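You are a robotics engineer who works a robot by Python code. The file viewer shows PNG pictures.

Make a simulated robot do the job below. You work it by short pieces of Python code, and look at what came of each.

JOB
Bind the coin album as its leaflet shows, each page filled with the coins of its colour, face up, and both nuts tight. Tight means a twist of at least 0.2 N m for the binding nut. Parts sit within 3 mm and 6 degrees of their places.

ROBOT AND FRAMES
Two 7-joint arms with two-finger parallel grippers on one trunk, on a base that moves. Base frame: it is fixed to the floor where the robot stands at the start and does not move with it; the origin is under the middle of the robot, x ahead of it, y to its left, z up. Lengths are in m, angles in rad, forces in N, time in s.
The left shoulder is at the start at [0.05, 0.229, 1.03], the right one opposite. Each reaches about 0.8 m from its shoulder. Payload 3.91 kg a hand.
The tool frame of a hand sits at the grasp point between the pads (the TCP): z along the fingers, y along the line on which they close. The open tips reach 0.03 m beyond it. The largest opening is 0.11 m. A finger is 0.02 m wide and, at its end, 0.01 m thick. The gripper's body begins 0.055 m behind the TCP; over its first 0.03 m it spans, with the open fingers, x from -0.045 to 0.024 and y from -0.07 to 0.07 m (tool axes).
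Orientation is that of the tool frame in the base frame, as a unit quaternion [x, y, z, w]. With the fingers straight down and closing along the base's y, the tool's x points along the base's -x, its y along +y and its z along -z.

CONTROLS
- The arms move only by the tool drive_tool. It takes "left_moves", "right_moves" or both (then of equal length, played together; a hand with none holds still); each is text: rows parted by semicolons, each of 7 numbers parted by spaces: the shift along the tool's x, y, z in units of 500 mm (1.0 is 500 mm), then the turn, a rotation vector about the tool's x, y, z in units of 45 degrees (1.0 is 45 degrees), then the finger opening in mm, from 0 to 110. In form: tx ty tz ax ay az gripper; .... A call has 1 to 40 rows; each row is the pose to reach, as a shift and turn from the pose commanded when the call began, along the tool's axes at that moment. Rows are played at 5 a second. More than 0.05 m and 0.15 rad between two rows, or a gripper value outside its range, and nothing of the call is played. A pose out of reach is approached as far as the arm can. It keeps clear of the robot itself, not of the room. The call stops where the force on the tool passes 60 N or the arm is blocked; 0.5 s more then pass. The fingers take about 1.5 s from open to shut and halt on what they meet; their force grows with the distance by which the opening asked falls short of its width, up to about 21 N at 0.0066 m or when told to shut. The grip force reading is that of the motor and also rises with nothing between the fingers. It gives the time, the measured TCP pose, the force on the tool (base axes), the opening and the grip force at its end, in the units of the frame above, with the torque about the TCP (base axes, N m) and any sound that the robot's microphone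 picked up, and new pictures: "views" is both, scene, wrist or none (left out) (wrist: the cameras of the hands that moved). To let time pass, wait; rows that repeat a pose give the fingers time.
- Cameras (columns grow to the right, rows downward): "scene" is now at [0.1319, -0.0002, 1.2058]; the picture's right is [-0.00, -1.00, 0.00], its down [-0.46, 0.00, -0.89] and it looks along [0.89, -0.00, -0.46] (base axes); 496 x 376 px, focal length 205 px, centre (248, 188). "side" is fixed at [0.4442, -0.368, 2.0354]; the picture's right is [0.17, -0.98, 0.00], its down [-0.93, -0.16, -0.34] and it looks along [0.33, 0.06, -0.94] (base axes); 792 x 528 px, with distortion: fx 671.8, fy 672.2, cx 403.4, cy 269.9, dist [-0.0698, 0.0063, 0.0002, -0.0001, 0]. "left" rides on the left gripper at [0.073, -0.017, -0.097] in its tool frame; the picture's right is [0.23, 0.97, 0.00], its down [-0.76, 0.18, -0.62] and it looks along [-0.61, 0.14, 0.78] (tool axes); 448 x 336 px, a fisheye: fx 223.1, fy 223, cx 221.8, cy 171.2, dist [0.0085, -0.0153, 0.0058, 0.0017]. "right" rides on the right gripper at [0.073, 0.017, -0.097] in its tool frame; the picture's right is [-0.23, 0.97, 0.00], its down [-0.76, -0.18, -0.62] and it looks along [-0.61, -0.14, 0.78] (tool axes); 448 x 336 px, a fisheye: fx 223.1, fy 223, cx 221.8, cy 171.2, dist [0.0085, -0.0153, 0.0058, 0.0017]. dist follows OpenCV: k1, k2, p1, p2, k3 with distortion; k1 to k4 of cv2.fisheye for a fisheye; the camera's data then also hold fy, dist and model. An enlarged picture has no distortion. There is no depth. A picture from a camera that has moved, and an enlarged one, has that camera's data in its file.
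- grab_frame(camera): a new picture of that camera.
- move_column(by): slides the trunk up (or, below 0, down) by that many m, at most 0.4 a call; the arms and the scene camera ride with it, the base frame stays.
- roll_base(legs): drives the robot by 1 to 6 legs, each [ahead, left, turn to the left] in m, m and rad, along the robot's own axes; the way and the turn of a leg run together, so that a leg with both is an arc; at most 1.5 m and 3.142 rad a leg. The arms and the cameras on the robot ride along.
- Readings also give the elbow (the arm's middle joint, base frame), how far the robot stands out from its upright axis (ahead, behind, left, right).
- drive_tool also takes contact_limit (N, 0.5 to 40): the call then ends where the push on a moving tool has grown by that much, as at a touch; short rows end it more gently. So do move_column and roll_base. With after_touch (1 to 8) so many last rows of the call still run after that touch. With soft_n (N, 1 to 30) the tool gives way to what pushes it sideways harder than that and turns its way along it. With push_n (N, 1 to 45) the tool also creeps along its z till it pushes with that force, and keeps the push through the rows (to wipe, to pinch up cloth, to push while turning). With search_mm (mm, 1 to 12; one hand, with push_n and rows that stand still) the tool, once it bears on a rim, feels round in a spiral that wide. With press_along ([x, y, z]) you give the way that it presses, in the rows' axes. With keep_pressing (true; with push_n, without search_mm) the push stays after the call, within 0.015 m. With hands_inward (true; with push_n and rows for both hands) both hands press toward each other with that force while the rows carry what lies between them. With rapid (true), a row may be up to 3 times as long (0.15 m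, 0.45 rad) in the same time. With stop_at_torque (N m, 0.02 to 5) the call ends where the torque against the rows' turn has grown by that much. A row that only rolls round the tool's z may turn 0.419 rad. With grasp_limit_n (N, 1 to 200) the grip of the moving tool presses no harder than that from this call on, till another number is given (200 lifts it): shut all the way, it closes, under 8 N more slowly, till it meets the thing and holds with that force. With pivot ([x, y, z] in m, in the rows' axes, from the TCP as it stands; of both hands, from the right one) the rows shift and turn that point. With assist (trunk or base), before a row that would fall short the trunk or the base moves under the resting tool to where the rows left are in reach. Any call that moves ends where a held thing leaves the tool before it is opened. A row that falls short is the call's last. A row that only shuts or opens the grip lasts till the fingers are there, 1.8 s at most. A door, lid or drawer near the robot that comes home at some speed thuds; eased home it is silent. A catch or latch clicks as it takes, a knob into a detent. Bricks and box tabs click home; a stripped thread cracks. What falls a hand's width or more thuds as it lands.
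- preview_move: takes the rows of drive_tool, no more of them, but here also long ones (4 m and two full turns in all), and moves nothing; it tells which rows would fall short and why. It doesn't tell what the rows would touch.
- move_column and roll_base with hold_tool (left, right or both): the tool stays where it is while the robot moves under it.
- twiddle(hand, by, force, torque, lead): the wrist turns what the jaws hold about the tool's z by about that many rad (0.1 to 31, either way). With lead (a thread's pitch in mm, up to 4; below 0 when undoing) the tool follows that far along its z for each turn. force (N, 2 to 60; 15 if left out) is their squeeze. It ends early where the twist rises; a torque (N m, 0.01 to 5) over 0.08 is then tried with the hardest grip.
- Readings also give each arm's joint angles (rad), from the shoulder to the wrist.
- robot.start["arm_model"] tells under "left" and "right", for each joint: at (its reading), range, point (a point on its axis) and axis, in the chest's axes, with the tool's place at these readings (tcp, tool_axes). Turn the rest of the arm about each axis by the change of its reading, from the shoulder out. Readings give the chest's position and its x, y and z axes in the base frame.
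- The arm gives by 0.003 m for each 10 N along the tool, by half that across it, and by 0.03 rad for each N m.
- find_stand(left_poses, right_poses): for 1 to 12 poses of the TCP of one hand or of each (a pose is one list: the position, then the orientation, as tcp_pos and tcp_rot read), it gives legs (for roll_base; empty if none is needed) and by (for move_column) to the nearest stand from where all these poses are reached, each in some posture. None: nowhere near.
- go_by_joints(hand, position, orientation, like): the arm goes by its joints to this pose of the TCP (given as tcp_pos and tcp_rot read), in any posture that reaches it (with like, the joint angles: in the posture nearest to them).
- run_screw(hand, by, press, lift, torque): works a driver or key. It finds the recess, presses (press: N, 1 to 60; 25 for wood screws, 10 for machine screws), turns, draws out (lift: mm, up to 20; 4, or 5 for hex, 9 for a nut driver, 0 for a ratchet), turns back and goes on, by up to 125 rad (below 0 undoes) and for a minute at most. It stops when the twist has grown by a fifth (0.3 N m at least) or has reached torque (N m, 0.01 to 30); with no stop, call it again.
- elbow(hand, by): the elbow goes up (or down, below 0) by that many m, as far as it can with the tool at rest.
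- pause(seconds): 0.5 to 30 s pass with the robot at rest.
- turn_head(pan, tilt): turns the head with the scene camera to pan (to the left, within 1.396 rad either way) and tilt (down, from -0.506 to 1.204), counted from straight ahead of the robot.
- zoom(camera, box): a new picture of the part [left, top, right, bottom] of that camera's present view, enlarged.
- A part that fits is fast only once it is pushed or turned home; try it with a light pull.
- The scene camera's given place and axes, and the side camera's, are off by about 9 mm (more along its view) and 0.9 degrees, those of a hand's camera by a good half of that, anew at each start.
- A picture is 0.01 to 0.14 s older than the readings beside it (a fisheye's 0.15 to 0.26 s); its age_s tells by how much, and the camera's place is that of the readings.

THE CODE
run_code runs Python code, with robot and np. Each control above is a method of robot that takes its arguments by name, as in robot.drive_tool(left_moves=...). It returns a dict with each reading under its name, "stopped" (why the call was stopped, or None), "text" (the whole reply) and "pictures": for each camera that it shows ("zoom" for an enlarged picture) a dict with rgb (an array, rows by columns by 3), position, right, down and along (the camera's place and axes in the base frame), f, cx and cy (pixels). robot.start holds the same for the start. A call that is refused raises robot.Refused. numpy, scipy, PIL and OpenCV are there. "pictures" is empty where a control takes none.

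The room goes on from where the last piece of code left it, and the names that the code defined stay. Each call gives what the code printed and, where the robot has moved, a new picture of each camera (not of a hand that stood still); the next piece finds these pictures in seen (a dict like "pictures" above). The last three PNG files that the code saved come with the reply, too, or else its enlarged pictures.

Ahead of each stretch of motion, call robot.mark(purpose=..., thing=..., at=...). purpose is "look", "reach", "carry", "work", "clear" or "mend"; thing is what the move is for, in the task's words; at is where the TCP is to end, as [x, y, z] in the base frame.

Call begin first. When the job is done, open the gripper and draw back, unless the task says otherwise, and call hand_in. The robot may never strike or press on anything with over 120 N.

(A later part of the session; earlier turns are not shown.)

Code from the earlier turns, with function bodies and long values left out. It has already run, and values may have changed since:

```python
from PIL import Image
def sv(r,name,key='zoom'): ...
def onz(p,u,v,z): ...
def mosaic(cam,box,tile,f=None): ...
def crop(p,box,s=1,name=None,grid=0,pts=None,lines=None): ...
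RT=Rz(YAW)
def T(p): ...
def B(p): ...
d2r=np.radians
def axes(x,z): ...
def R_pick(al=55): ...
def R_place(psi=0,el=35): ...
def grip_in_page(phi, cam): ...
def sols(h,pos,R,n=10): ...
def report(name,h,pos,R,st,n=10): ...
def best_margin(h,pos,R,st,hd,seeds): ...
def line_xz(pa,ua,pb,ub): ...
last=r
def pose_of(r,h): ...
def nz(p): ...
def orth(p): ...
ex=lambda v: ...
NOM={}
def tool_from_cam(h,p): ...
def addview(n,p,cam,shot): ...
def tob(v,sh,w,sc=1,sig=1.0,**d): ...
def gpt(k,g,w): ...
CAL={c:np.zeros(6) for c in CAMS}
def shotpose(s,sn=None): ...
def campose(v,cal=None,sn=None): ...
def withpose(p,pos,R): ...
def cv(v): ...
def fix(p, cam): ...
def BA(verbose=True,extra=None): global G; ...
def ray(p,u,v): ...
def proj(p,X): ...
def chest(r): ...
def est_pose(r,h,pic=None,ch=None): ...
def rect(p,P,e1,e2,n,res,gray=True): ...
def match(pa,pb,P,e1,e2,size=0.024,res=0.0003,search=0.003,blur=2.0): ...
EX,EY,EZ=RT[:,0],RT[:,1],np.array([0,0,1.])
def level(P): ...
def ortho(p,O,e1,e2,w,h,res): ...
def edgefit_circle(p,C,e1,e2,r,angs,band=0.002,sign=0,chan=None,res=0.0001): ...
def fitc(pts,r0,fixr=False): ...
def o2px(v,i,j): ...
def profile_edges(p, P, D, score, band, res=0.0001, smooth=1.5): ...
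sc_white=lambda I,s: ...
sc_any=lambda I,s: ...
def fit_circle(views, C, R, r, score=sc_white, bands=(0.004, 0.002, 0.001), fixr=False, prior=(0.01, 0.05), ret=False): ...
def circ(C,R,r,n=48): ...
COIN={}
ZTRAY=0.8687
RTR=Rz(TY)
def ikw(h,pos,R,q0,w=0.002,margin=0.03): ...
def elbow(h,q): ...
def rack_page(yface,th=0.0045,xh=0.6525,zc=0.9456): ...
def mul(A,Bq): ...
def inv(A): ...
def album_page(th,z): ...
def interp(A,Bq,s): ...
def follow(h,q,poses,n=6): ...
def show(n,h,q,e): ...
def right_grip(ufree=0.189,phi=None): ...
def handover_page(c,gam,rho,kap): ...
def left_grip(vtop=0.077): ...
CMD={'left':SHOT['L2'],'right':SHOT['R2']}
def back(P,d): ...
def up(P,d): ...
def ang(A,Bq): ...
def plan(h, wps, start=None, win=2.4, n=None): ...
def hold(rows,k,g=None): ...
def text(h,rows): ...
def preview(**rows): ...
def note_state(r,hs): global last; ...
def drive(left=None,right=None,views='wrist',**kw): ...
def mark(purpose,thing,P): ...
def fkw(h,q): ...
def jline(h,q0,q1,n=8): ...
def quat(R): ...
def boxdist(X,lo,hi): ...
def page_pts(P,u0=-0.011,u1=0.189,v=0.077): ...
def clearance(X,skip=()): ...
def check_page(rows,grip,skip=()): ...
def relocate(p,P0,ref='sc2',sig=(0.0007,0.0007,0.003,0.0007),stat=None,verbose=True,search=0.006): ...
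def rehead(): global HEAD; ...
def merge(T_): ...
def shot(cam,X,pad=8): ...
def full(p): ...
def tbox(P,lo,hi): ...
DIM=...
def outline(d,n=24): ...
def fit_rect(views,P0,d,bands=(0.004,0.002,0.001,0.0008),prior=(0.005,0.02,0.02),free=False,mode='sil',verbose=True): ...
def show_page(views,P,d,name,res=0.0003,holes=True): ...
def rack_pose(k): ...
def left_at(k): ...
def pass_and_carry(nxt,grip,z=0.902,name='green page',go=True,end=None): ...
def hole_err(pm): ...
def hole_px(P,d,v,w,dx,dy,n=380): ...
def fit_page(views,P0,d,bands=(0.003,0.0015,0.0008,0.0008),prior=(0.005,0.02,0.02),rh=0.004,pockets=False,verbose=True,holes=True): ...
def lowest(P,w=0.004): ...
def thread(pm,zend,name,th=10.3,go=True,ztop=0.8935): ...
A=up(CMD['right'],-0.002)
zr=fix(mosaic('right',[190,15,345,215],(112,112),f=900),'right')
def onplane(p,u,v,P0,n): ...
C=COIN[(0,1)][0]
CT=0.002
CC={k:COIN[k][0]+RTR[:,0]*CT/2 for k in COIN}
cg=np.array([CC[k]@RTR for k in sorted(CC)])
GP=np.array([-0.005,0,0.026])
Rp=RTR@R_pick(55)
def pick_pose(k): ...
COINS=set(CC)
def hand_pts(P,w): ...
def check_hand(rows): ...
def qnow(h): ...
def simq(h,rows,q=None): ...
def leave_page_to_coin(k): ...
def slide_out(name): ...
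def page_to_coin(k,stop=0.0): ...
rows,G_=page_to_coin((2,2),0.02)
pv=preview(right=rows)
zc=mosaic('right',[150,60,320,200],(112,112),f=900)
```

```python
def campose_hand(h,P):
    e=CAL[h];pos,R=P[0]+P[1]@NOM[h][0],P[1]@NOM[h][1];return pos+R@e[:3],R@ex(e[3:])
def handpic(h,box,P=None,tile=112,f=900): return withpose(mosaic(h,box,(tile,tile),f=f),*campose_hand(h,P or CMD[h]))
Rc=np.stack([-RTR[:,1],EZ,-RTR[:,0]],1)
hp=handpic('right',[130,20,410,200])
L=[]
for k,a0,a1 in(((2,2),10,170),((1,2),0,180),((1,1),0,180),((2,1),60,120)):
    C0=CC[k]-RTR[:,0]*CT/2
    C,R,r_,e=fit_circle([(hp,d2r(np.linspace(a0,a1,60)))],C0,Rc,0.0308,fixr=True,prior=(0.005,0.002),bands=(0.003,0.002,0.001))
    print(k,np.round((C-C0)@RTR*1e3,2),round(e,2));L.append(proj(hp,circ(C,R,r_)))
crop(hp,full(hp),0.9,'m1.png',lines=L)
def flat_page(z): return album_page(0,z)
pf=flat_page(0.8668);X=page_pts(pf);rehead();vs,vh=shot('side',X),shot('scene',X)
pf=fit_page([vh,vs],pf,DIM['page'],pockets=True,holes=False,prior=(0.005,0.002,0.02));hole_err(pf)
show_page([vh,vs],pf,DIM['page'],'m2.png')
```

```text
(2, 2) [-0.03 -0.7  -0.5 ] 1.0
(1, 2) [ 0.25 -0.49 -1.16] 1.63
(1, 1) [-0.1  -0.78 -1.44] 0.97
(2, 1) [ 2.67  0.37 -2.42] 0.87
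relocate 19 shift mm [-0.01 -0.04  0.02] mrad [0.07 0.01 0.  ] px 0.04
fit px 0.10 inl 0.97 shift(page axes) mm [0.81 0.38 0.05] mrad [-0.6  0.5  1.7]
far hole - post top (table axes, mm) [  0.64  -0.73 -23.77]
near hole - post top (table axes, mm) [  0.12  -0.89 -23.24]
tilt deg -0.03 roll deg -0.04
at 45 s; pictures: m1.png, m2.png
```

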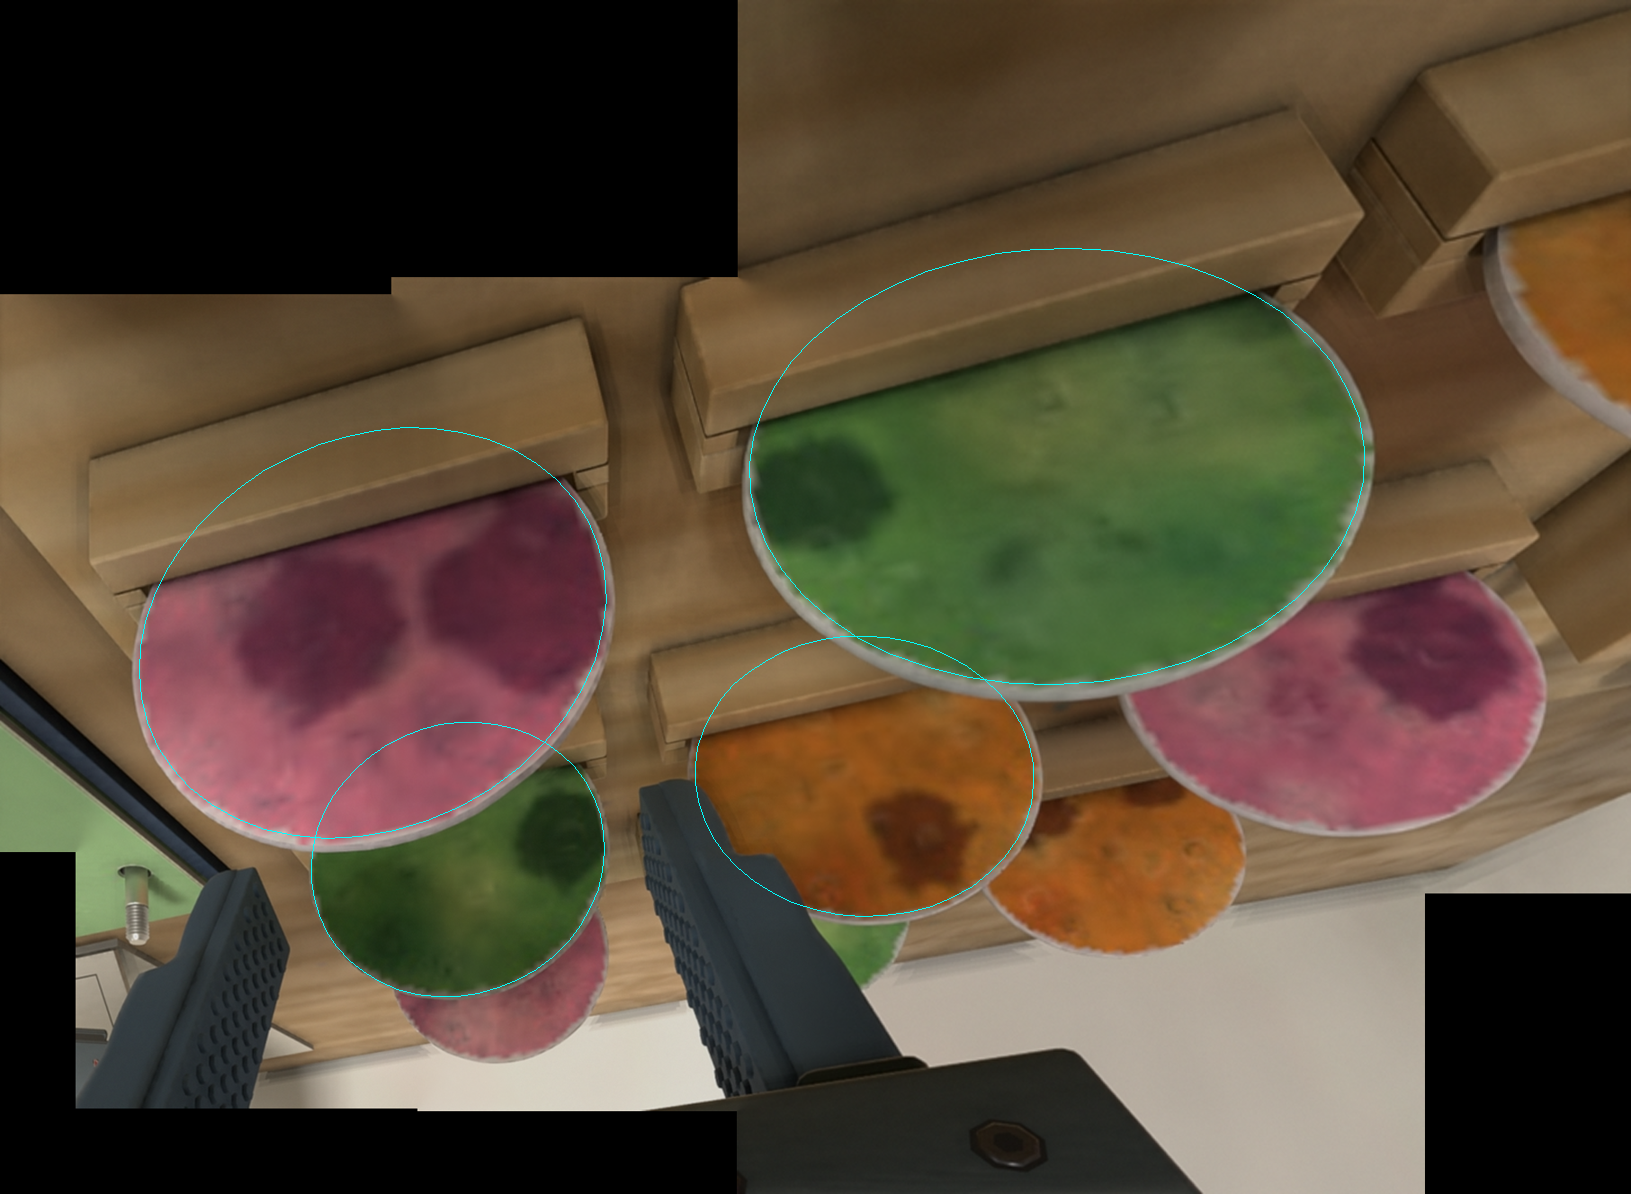

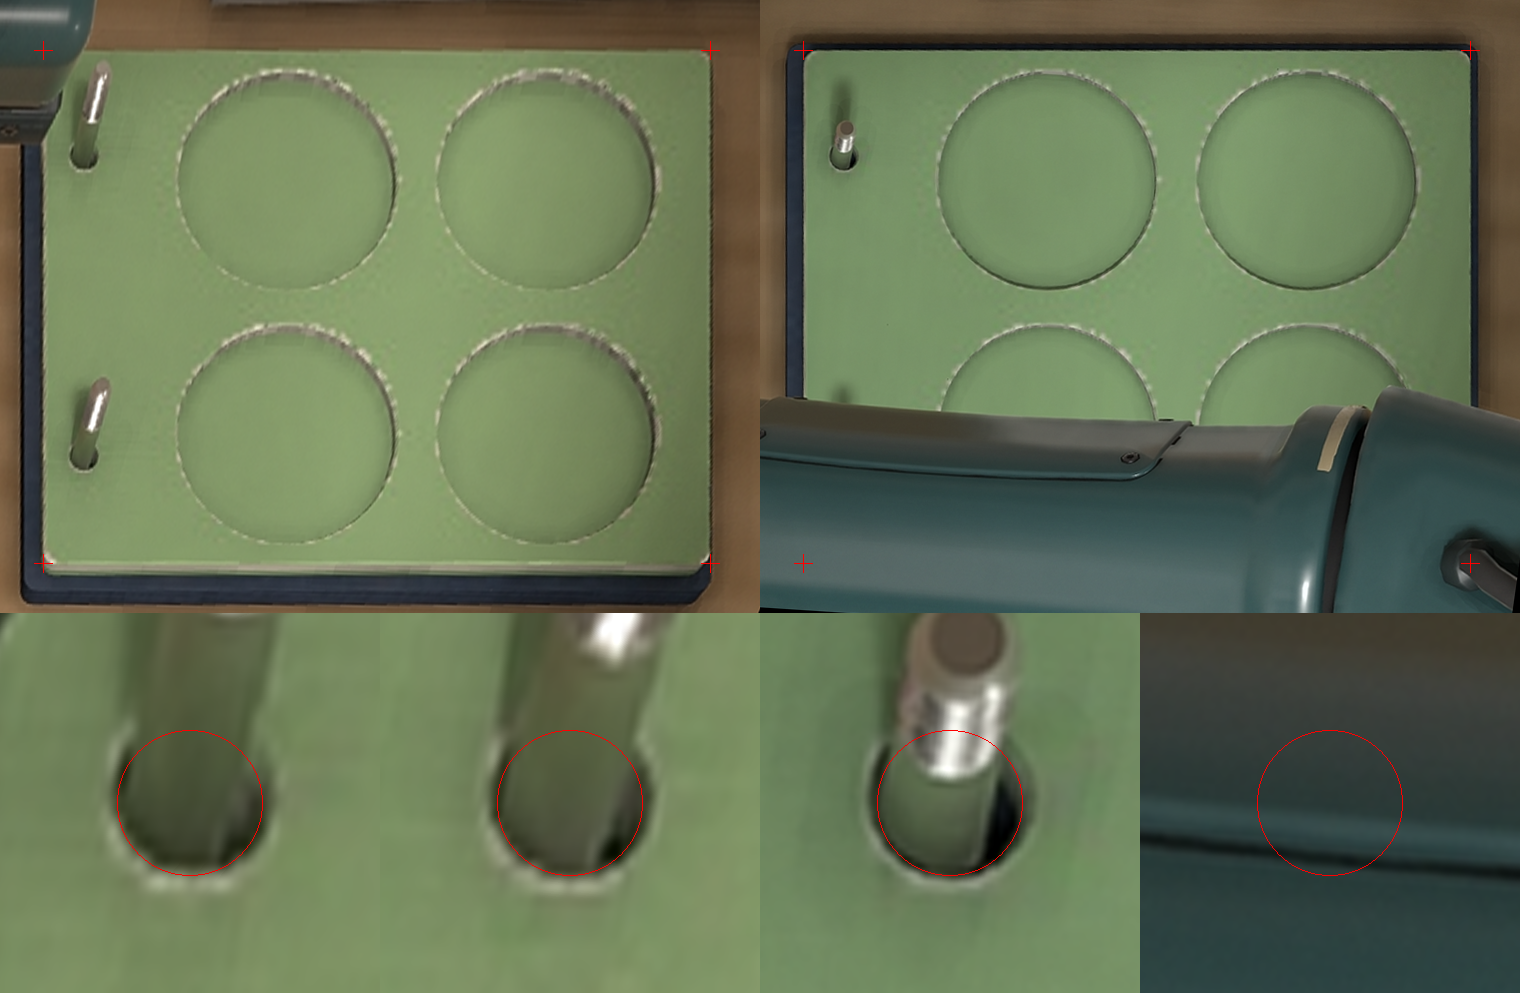

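```python
PICKOFF=RTR@np.array([0,-0.0006,-0.0005])
G_=pick_pose((2,2));G_=(G_[0]+PICKOFF,G_[1])
rows=plan('right',[(G_,69,0.05)],win=1.5);rows=hold(rows,1);rows=hold(rows,1,58)
mark('reach','green coin',G_)
r=drive(right=rows)
hp=handpic('right',[150,50,320,200])
C0=CC[(2,2)]-RTR[:,0]*CT/2
C,R,r_,e=fit_circle([(hp,d2r(np.linspace(20,160,60)))],C0,Rc,0.0308,fixr=True,prior=(0.005,0.02),bands=(0.003,0.002,0.001))
print(np.round((C-C0)@RTR*1e3,2),e,'in tool',(C+RTR[:,0]*CT/2-CMD['right'][0])@CMD['right'][1])
crop(hp,full(hp),1.3,'m1.png',lines=[proj(hp,circ(C,R,r_))]);
```

```text
right: at [ 0.7808 -0.4649  0.9189] off mm [ 0.  -0.2  0.6] mrad [0.  0.9 0.9] F [ 0.5 -0.2  0.3] w 0.0625 grip 14.4 q [ 1.73  0.49 -2.02  1.7  -2.14  1.13 -1.52] elbow [ 0.59 -0.73  1.18]
t 46.6 stopped None chest [0.2953, -0.3775, 1.1498] []
[-3.45  0.03  1.59] 0.6000598539313844 in tool [-0.0034  0.0006  0.0223]
at 47 s; pictures: scene, right, side, m1.png
```

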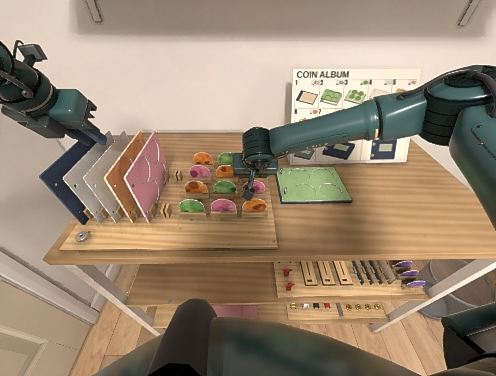

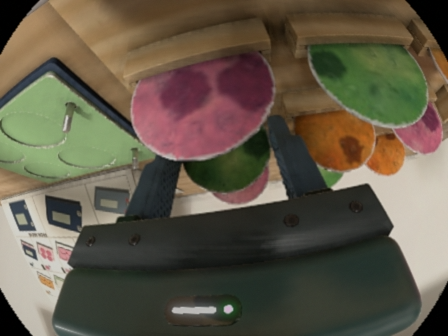

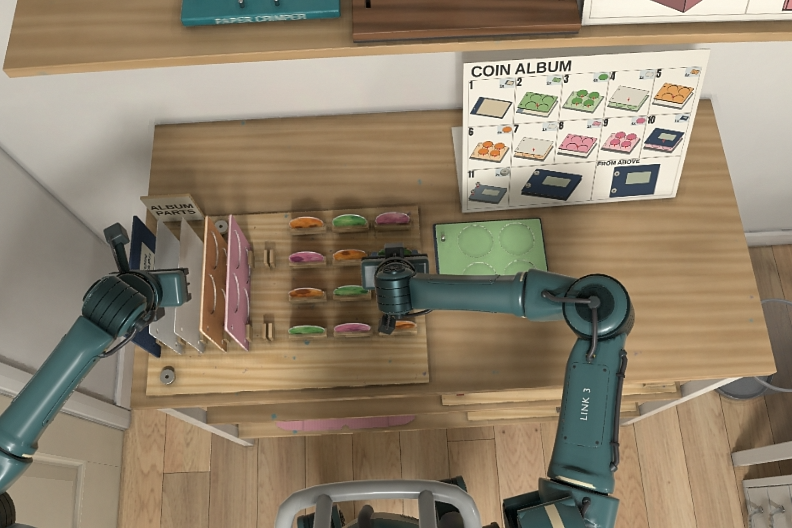

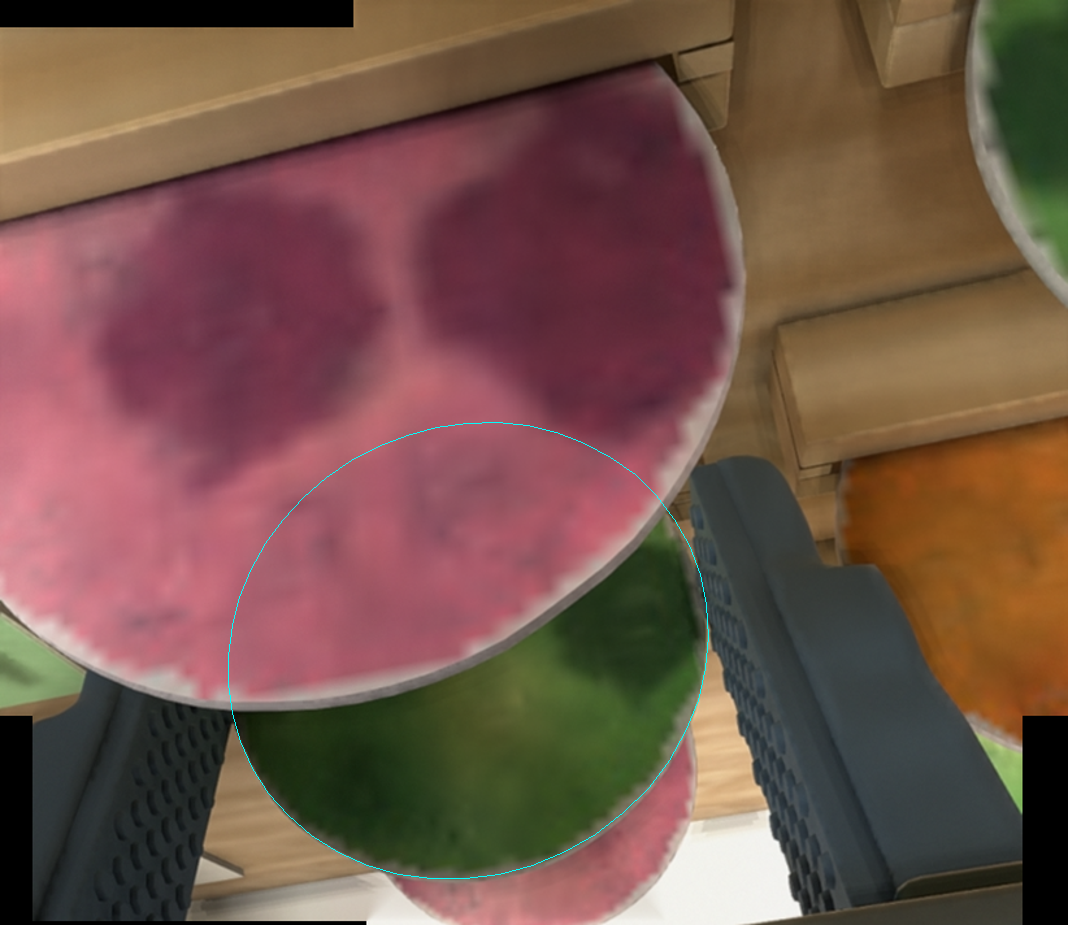

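```python
POCK={'FL':(0.0613,0.038),'FR':(0.1393,0.038),'NL':(0.0613,-0.038),'NR':(0.1393,-0.038)}
def pocket(pf,k): return pf[0]+pf[1]@np.array([*POCK[k],0.002])   # centre, at the page's face
def place_pose(pf,k,psi,h,el=35):
    R=RT@R_place(psi,el);return pocket(pf,k)+[0,0,h]-R@GP,R
def gp(P): return P[0]+P[1]@GP
def at_gp(X,R): return X-R@GP,R
def carry_rows(start,E_,g,lift=0.075,n=5):
    A=up(start,0.03);X0=gp(start)+[0,0,lift];X1=gp(E_)+[0,0,0.035];w=[(A,g,0.08),(at_gp(X0,interp(start,E_,0.03)[1]),g,0.15)]
    for i in range(1,n+1):
        s=i/n;X=X0*(1-s)+X1*s;X[2]=X0[2]+(X1[2]-X0[2])*s**3+0.008*np.sin(np.pi*s)
        w.append((at_gp(X,interp(start,E_,0.03+0.97*s)[1]),g,0.2,0.72))
    return plan('right',w+[(E_,g,0.07)],start=start)
for psi in(0,20,40,60):
  for pk in('FL','NR'):
    E_=place_pose(pf,pk,psi,0.016);rows=carry_rows(CMD['right'],E_,58);Q=simq('right',rows)
    print(psi,pk,len(rows),'end',np.round(Q[-1],2),'min|q6| %.2f'%np.abs(Q[:,5]).min(),'q5',np.round([Q[:,4].min(),Q[:,4].max()],2),'maxstep %.2f'%np.abs(np.diff(Q[:,:7],axis=0)).max(),'elb',np.round(T(elbow('right',Q[-1,:7])),2))
print(check_hand(rows))
```

```text
0 FL 30 end [ 1.36  1.   -1.75  1.89 -2.83  1.03  1.57  0.  ] min|q6| 1.03 q5 [-2.83 -2.02] maxstep 0.16 elb [ 0.51 -0.87  1.11]
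0 NR 30 end [ 0.01  0.97 -0.19  2.16 -2.83  1.08  0.87  0.01] min|q6| 0.99 q5 [-2.83 -2.02] maxstep 0.80 elb [ 0.36 -0.9   0.97]
20 FL 28 end [ 1.13  1.14 -1.48  1.85 -2.67  0.63  1.08  0.  ] min|q6| 0.63 q5 [-2.67 -1.96] maxstep 0.18 elb [ 0.47 -0.9   1.09]
20 NR 28 end [ 1.3   1.48 -1.77  2.08 -2.82  0.47  1.22  0.  ] min|q6| 0.47 q5 [-2.82 -1.97] maxstep 0.20 elb [ 0.39 -0.95  1.13]
40 FL 27 end [ 1.34  1.18 -1.72  1.69 -1.79  0.27  0.09  0.  ] min|q6| 0.27 q5 [-2.13 -1.64] maxstep 0.13 elb [ 0.47 -0.9   1.12]
40 NR 27 end [ 1.45  1.5  -1.9   1.89 -1.35  0.21 -0.43  0.  ] min|q6| 0.21 q5 [-2.13 -1.35] maxstep 0.08 elb [ 0.38 -0.95  1.14]
60 FL 25 end [ 1.24  1.12 -1.55  1.44 -0.8   0.58 -1.12  0.  ] min|q6| 0.58 q5 [-2.13 -0.8 ] maxstep 0.09 elb [ 0.48 -0.89  1.1 ]
60 NR 25 end [ 1.35  1.43 -1.77  1.64 -0.57  0.59 -1.39  0.  ] min|q6| 0.59 q5 [-2.13 -0.57] maxstep 0.12 elb [ 0.41 -0.94  1.13]
('body', {'coins': 0.012, 'table': 0.039}, 'fingers', {'coins': 0.0, 'table': 0.019})
at 47 s; pictures: none, as the robot has not moved
```

```python
PSI=60
E_=place_pose(pf,'FL',PSI,0.016);rows=carry_rows(CMD['right'],E_,58)
pv=preview(right=rows);print(pv,lowest(E_,0.063))
if pv.startswith('every'):
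    mark('carry','green coin',place_pose(pf,'FL',PSI,0.0075));r=drive(right=rows);COINS.discard((2,2))
hp=handpic('right',[90,20,370,215])
crop(hp,full(hp),0.9,'m1.png',lines=[proj(hp,circ(pocket(pf,k),pf[1],0.03275)) for k in POCK]+[proj(hp,circ(gp(CMD['right'])+[0,0,0.001],np.eye(3),0.0308))]);
```

```text
every row is in reach {'body': np.float64(0.0559), 'tip': np.float64(0.0186), 'fing': np.float64(0.0347), 'box': np.float64(0.0393)}
right: at [ 0.8179 -0.636   0.9043] off mm [-0.7 -1.1  0.5] mrad [-4.3  0.   4.1] F [ 0.3 -0.1 -0.5] w 0.0625 grip 13.5 q [ 1.22  1.12 -1.52  1.44 -0.82  0.58 -1.11] elbow [ 0.48 -0.89  1.1 ]
t 52.0 stopped None chest [0.2955, -0.3778, 1.1519] []
at 52 s; pictures: scene, right, side, m1.png
```

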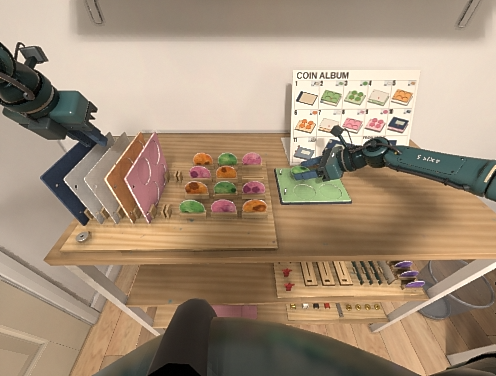

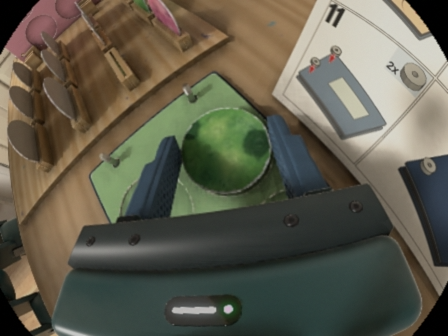

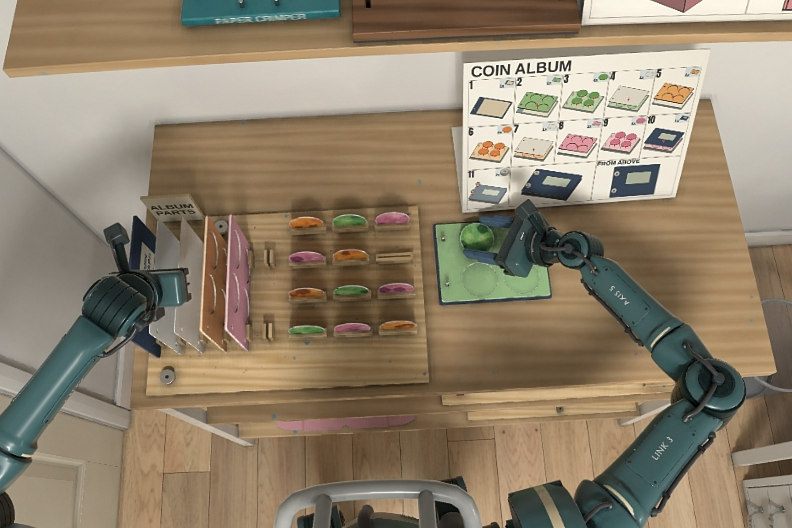

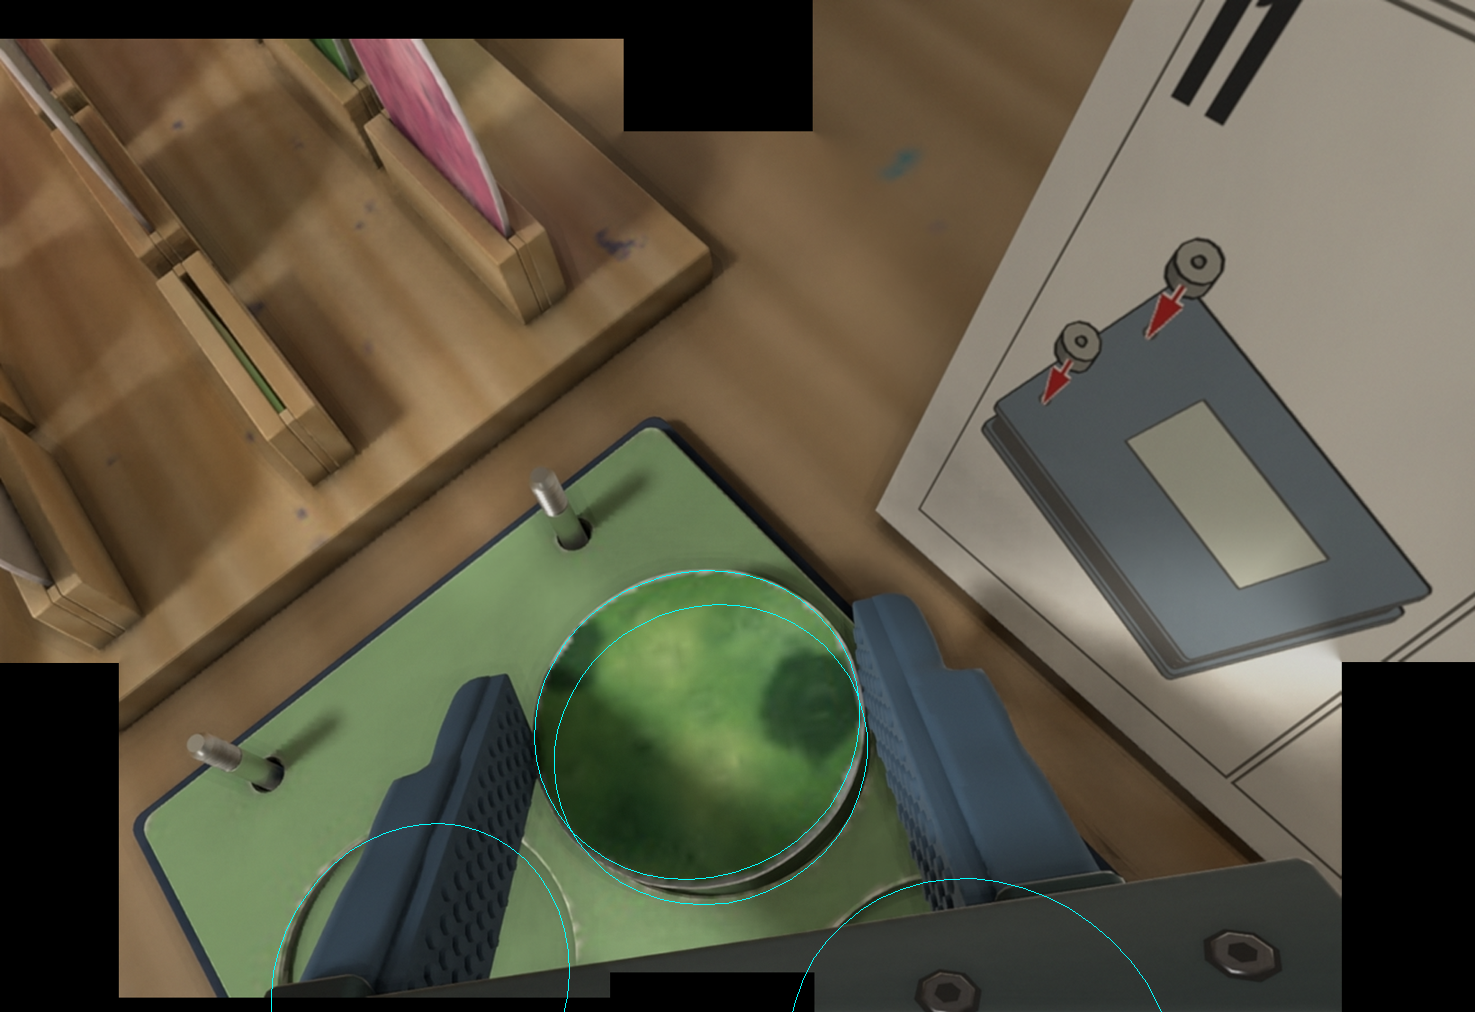

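```python
def coin_fixed(C0,R0=None,name=None,head=True):
    R0=np.eye(3) if R0 is None else R0
    if head: rehead()
    X=circ(C0,R0,0.04);vs,vh=shot('side',X,2),shot('scene',X,2);an=d2r(np.arange(0,360,4.))
    C,R,r_,e=fit_circle([(vs,an),(vh,an)],C0,R0,0.0308,fixr=True,prior=(0.005,0.1),bands=(0.003,0.0015,0.001))
    if name:
        ims=[]
        for v in(vs,vh):
            uv=proj(v,circ(C,R,0.05));l,t=uv.min(0);r2,b2=uv.max(0);im=crop(v,[l,t,r2,b2],700/(r2-l),lines=[proj(v,circ(C,R,r_))]);ims.append(np.array(im.crop((0,0,700,700))))
        Image.fromarray(np.concatenate(ims,1)).save(name)
    return C,R,e
def coin_hand(hp,C0):
    C,R,r_,e=fit_circle([(hp,d2r(np.arange(0,360,3.)))],C0,np.eye(3),0.0308,fixr=True,prior=(0.003,0.1),bands=(0.003,0.0015,0.001));return C,R,e
C0=gp(CMD['right'])+[0,0,0.001]
C,R,e=coin_fixed(C0,name='m1.png');print('fixed: coin-pocket',np.round(T(C-pocket(pf,'FL'))*1e3,2),'normal',T(R[:,2]),round(e,2))
Ch,Rh,e=coin_hand(hp,C0);print('hand: coin-expected',np.round(T(Ch-C0)*1e3,2),'normal',T(Rh[:,2]),round(e,2))
ph=fit_page([hp],pf,DIM['page'],pockets=True,holes=False,prior=(0.003,0.003,0.01))
print('hand: coin-pocket',np.round(T(Ch-pocket(ph,'FL'))*1e3,2))
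crop(hp,[100,400,1400,1120],1.1,'m2.png',lines=[proj(hp,circ(pocket(ph,k),ph[1],0.03275)) for k in POCK]+[proj(hp,circ(Ch,Rh,0.0308))]+[proj(hp,circ(ph[0]+ph[1]@[0,w,0.002],ph[1],0.004)) for w in(-0.045,0.045)]);
```

```text
relocate 32 shift mm [0.04 0.1  2.73] mrad [-0.09  0.12  0.01] px 0.02
fixed: coin-pocket [-1.18 -1.08 16.05] normal [-0.0136 -0.0169  0.9998] 0.41
hand: coin-expected [-0.69 -1.21  0.66] normal [-0.0198 -0.0193  0.9996] 0.92
fit px 0.15 inl 0.68 shift(page axes) mm [-0.24  1.17 -0.54] mrad [-12.5 -14.8   9.2]
hand: coin-pocket [-2.45 -1.84 17.78]
at 52 s; pictures: m1.png, m2.png
```

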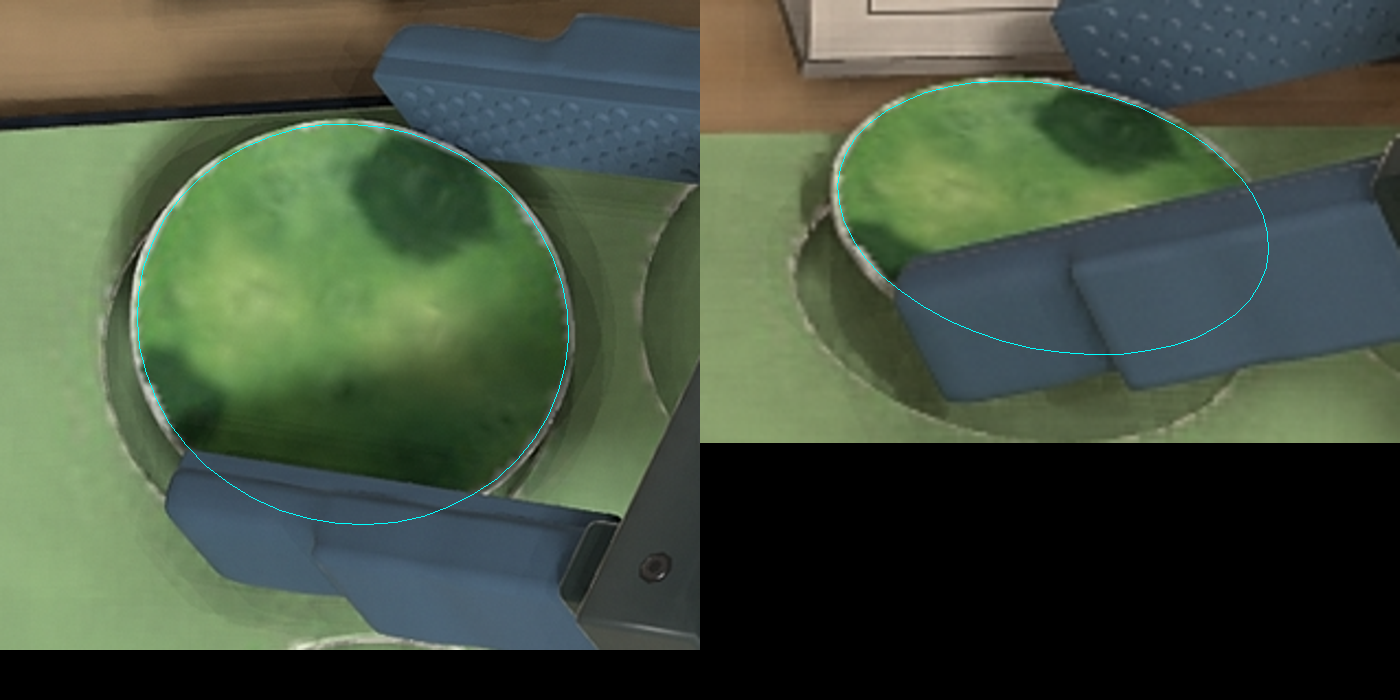

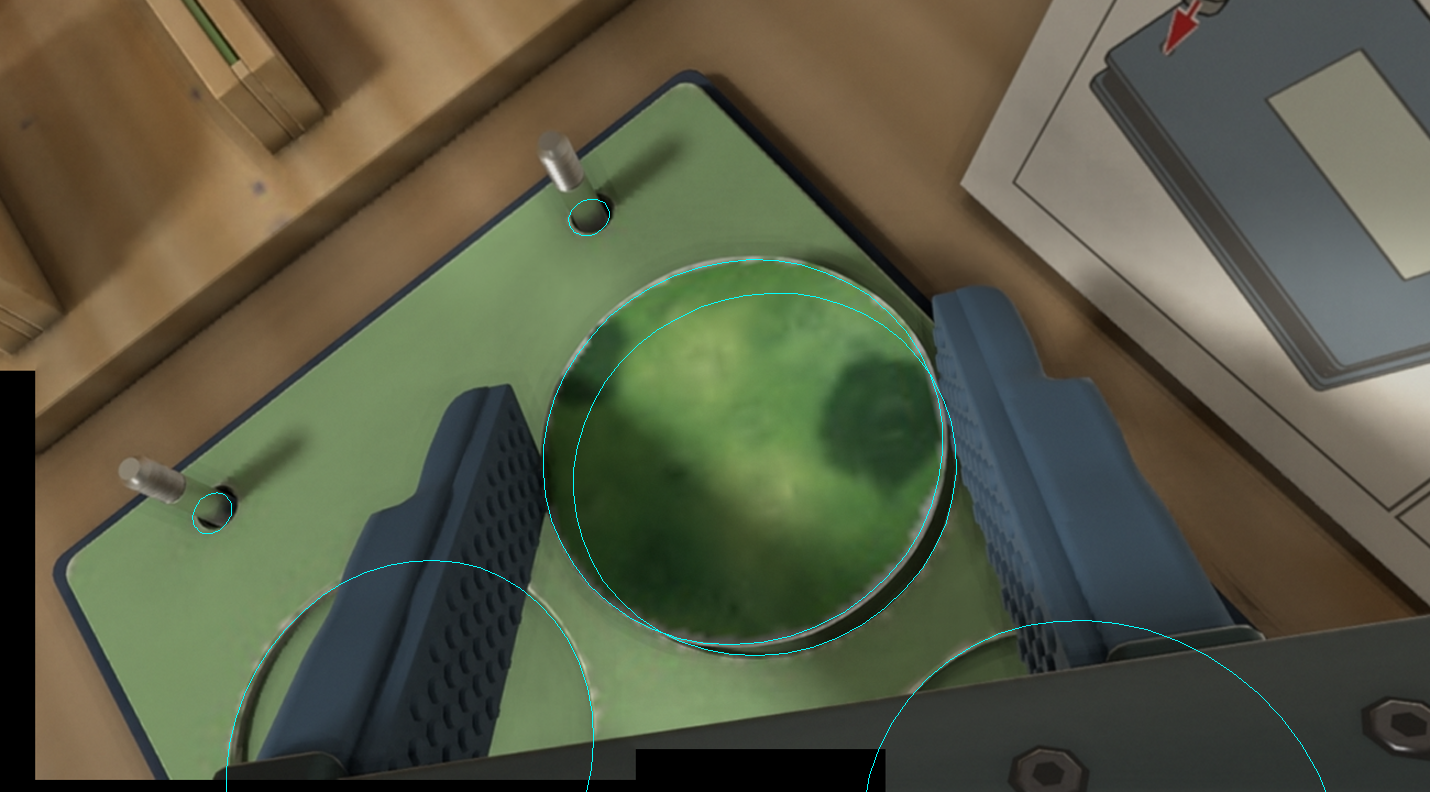

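```python
def lower_to(pf,k,C,hface=0.0077):
    d=pocket(pf,k)+[0,0,hface]-C;return (CMD['right'][0]+d,CMD['right'][1])
E_=lower_to(pf,'FL',C);print(lowest(E_,0.063))
mark('carry','green coin',E_)
r=drive(right=plan('right',[(E_,58,0.03)],win=1.5))
C,R,e=coin_fixed(pocket(pf,'FL')+[0,0,0.0077],name='m1.png');print('fixed: coin-pocket',np.round(T(C-pocket(pf,'FL'))*1e3,2),'normal',T(R[:,2]),round(e,2))
```

```text
{'body': np.float64(0.0475), 'tip': np.float64(0.0103), 'fing': np.float64(0.0263), 'box': np.float64(0.0309)}
right: at [ 0.8193 -0.6336  0.8952] off mm [-0.5  0.3 -0.3] mrad [-3.9  0.5  4.7] F [-0.4 -0.1  0.1] w 0.0625 grip 13.5 q [ 1.19  1.11 -1.51  1.42 -0.81  0.58 -1.13] elbow [ 0.48 -0.89  1.1 ]
t 52.9 stopped None chest [0.2954, -0.3779, 1.1519] []
relocate 32 shift mm [-0.03 -0.02  0.12] mrad [-0.04  0.11  0.01] px 0.03
fixed: coin-pocket [0.32 0.47 8.12] normal [ 0.0012 -0.0119  0.9999] 0.36
at 53 s; pictures: scene, right, side, m1.png
```

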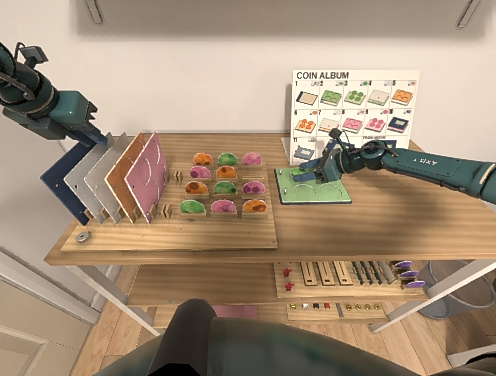

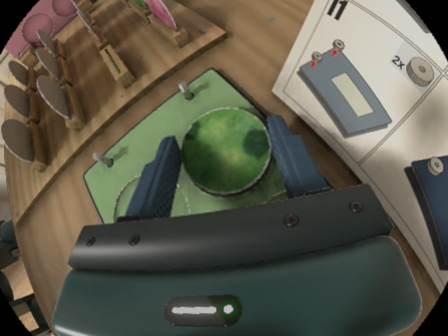

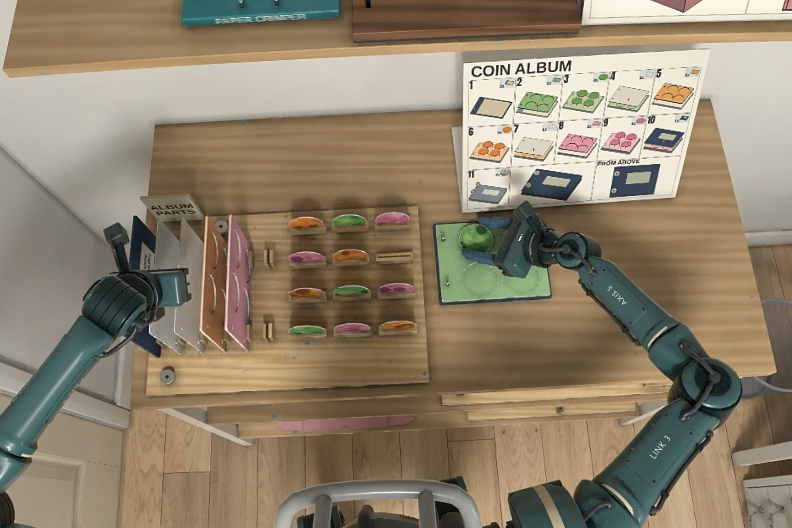

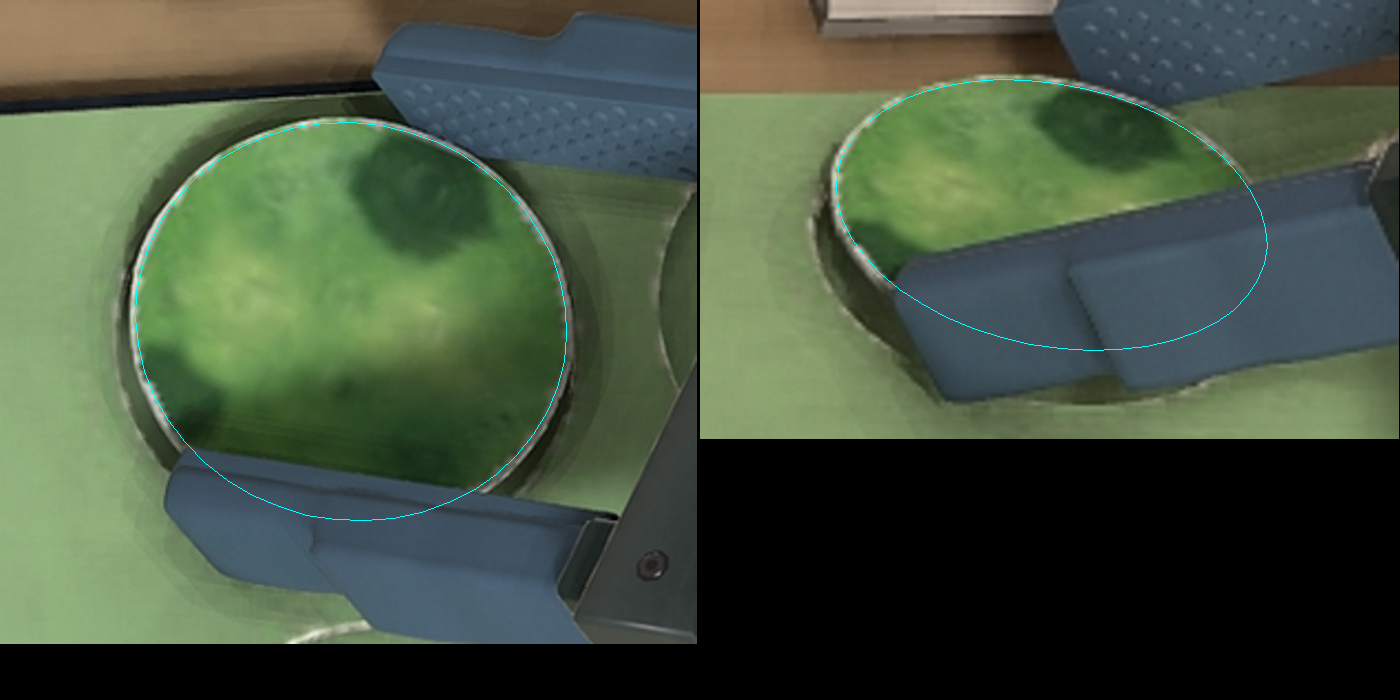

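```python
mark('clear','green coin',CMD['right'])
r=drive(right=[(CMD['right'],69)])
C,R,e=coin_fixed(pocket(pf,'FL')+[0,0,-0.0005],name='m1.png',head=False);print('fixed: coin-pocket',np.round(T(C-pocket(pf,'FL'))*1e3,2),'normal',T(R[:,2]),round(e,2))
sv(robot.zoom(camera='right',box=[170,95,290,215]),'m2.png');
```

```text
right: at [ 0.8191 -0.634   0.8951] off mm [-0.7 -0.2 -0.3] mrad [4.4 0.9 3.7] F [-0.4  0.7  0.3] w 0.0693 grip 0.1 q [ 1.18  1.11 -1.5   1.42 -0.8   0.58 -1.15] elbow [ 0.48 -0.89  1.09]
t 53.5 stopped None chest [0.2954, -0.3778, 1.1519] []
fixed: coin-pocket [ 0.93  1.81 -1.06] normal [-0.0496  0.0084  0.9987] 0.56
at 54 s; pictures: scene, right, side, m1.png, m2.png
```

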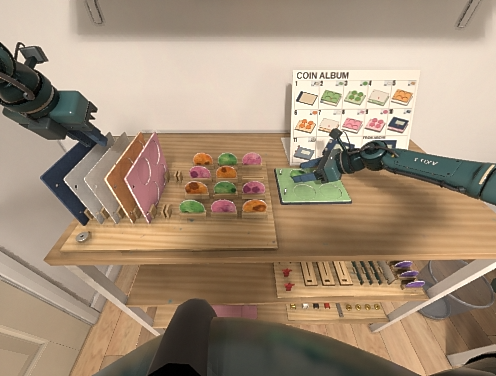

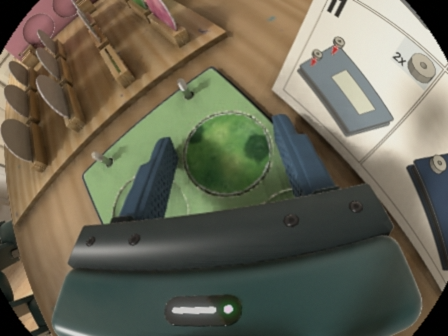

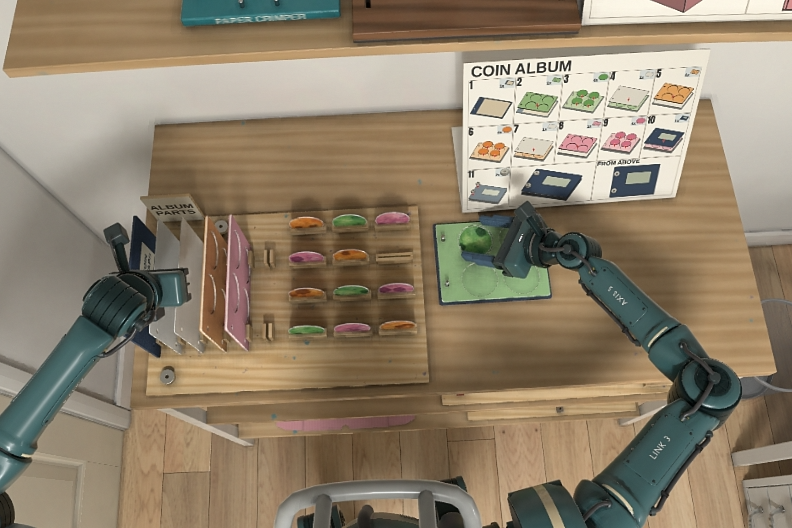

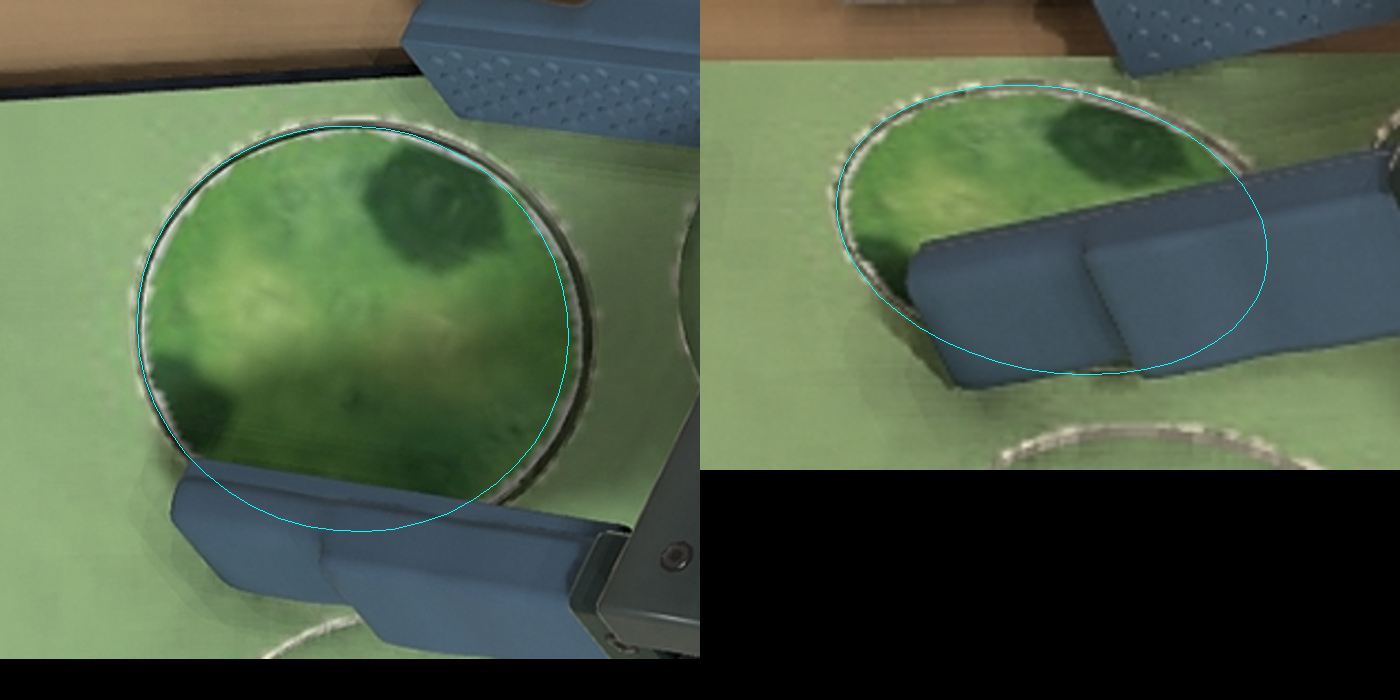

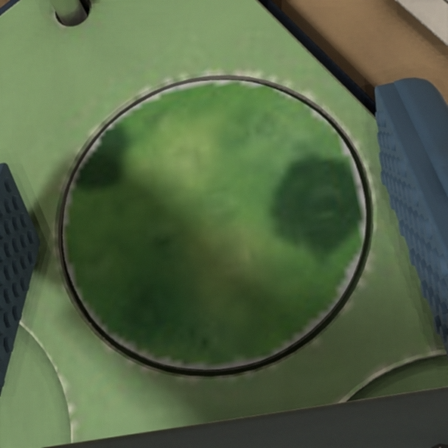

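```python
PLOFF=B([0.0009,0.0006,0])
def reach_rows(k,n=5):
    start=CMD['right'];G_=pick_pose(k);G_=(G_[0]+PICKOFF,G_[1]);pre=up(back(G_,0.055),0.012)
    X0=gp(start)+[0,0,0.045];X1=gp(pre);w=[(up(start,0.02),69,0.1),(at_gp(X0,interp(start,G_,0.06)[1]),69,0.15)]
    for i in range(1,n+1):
        s=i/n;X=X0*(1-s)+X1*s;X[2]=X0[2]+(X1[2]-X0[2])*(1-(1-s)**3)+0.022*np.sin(np.pi*s)
        w.append((at_gp(X,interp(start,G_,0.06+0.94*s)[1]),69,0.22,0.72))
    return plan('right',w+[(back(G_,0.035),69,0.1),(G_,69,0.06)]),G_
def finger_gap(rows):
    z=[(hand_pts(P,g/1000)[1]@RTR) for P,g in rows[:-6]]
    return round(min(boxdist(x,[0.655,-0.495,0],[0.88,-0.262,0.933]).min() for x in z),3)
def take_coin(k,col,rows=None,G_=None):
    if rows is None: rows,G_=reach_rows(k)
    rows=hold(hold(rows,1),1,58);pv=preview(right=rows);Q=simq('right',rows)
    print(len(rows),check_hand(rows)[:2],'finger gap',finger_gap(rows[:-2]),pv,'min q6 %.2f'%Q[:,5].min(),np.round(Q[-1],2))
    assert pv.startswith('every')
    mark('reach',col+' coin',G_);r=drive(right=rows)
    assert not r['stopped'] and 0.061<r['right_gripper_width']<0.0645 and r['right_grip_force']>8
    COINS.discard(k)
def bring_coin(pk,col,pf):
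    E_=place_pose(pf,pk,PSI,0.0105);E_=(E_[0]+PLOFF,E_[1]);rows=carry_rows(CMD['right'],E_,58);pv=preview(right=rows);print(len(rows),pv)
    assert pv.startswith('every')
    mark('carry',col+' coin',E_);r=drive(right=rows)
    assert not r['stopped'] and r['right_grip_force']>8
    C,R,e=coin_fixed(pocket(pf,pk)+[0,0,0.0107],name='m1.png');print('coin-pocket',np.round(T(C-pocket(pf,pk))*1e3,2),'normal',T(R[:,2]),round(e,2));return C
take_coin((3,1),'green')
C=bring_coin('FR','green',pf)
```

```text
27 ('body', {'coins': 0.008, 'table': 0.036}) finger gap 0.008 every row is in reach min q6 0.58 [ 1.66  0.18 -1.99  1.18 -1.97  1.04 -1.73  0.  ]
right: at [ 0.8498 -0.3854  0.9185] off mm [ 0.1 -0.5  0.4] mrad [-0.9 -3.2  1.2] F [0.1 0.7 0.1] w 0.0623 grip 12.1 q [ 1.68  0.17 -2.02  1.18 -1.95  1.03 -1.72] elbow [ 0.6  -0.63  1.17]
t 59.8 stopped None chest [0.2959, -0.378, 1.1485] []
25 every row is in reach
right: at [ 0.82   -0.7135  0.8979] off mm [ 0.2 -1.1 -0.3] mrad [2.3 1.1 3.2] F [ 0.7 -0.2 -0.2] w 0.0623 grip 12.3 q [ 1.26  1.2  -1.6   1.29 -0.57  0.74 -1.39] elbow [ 0.46 -0.91  1.11]
t 65.2 stopped None chest [0.2961, -0.3774, 1.1438] []
relocate: only 2
coin-pocket [ 1.52 -0.78  9.69] normal [-0.0167  0.0058  0.9998] 0.52
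at 65 s; pictures: scene, right, side, m1.png
```

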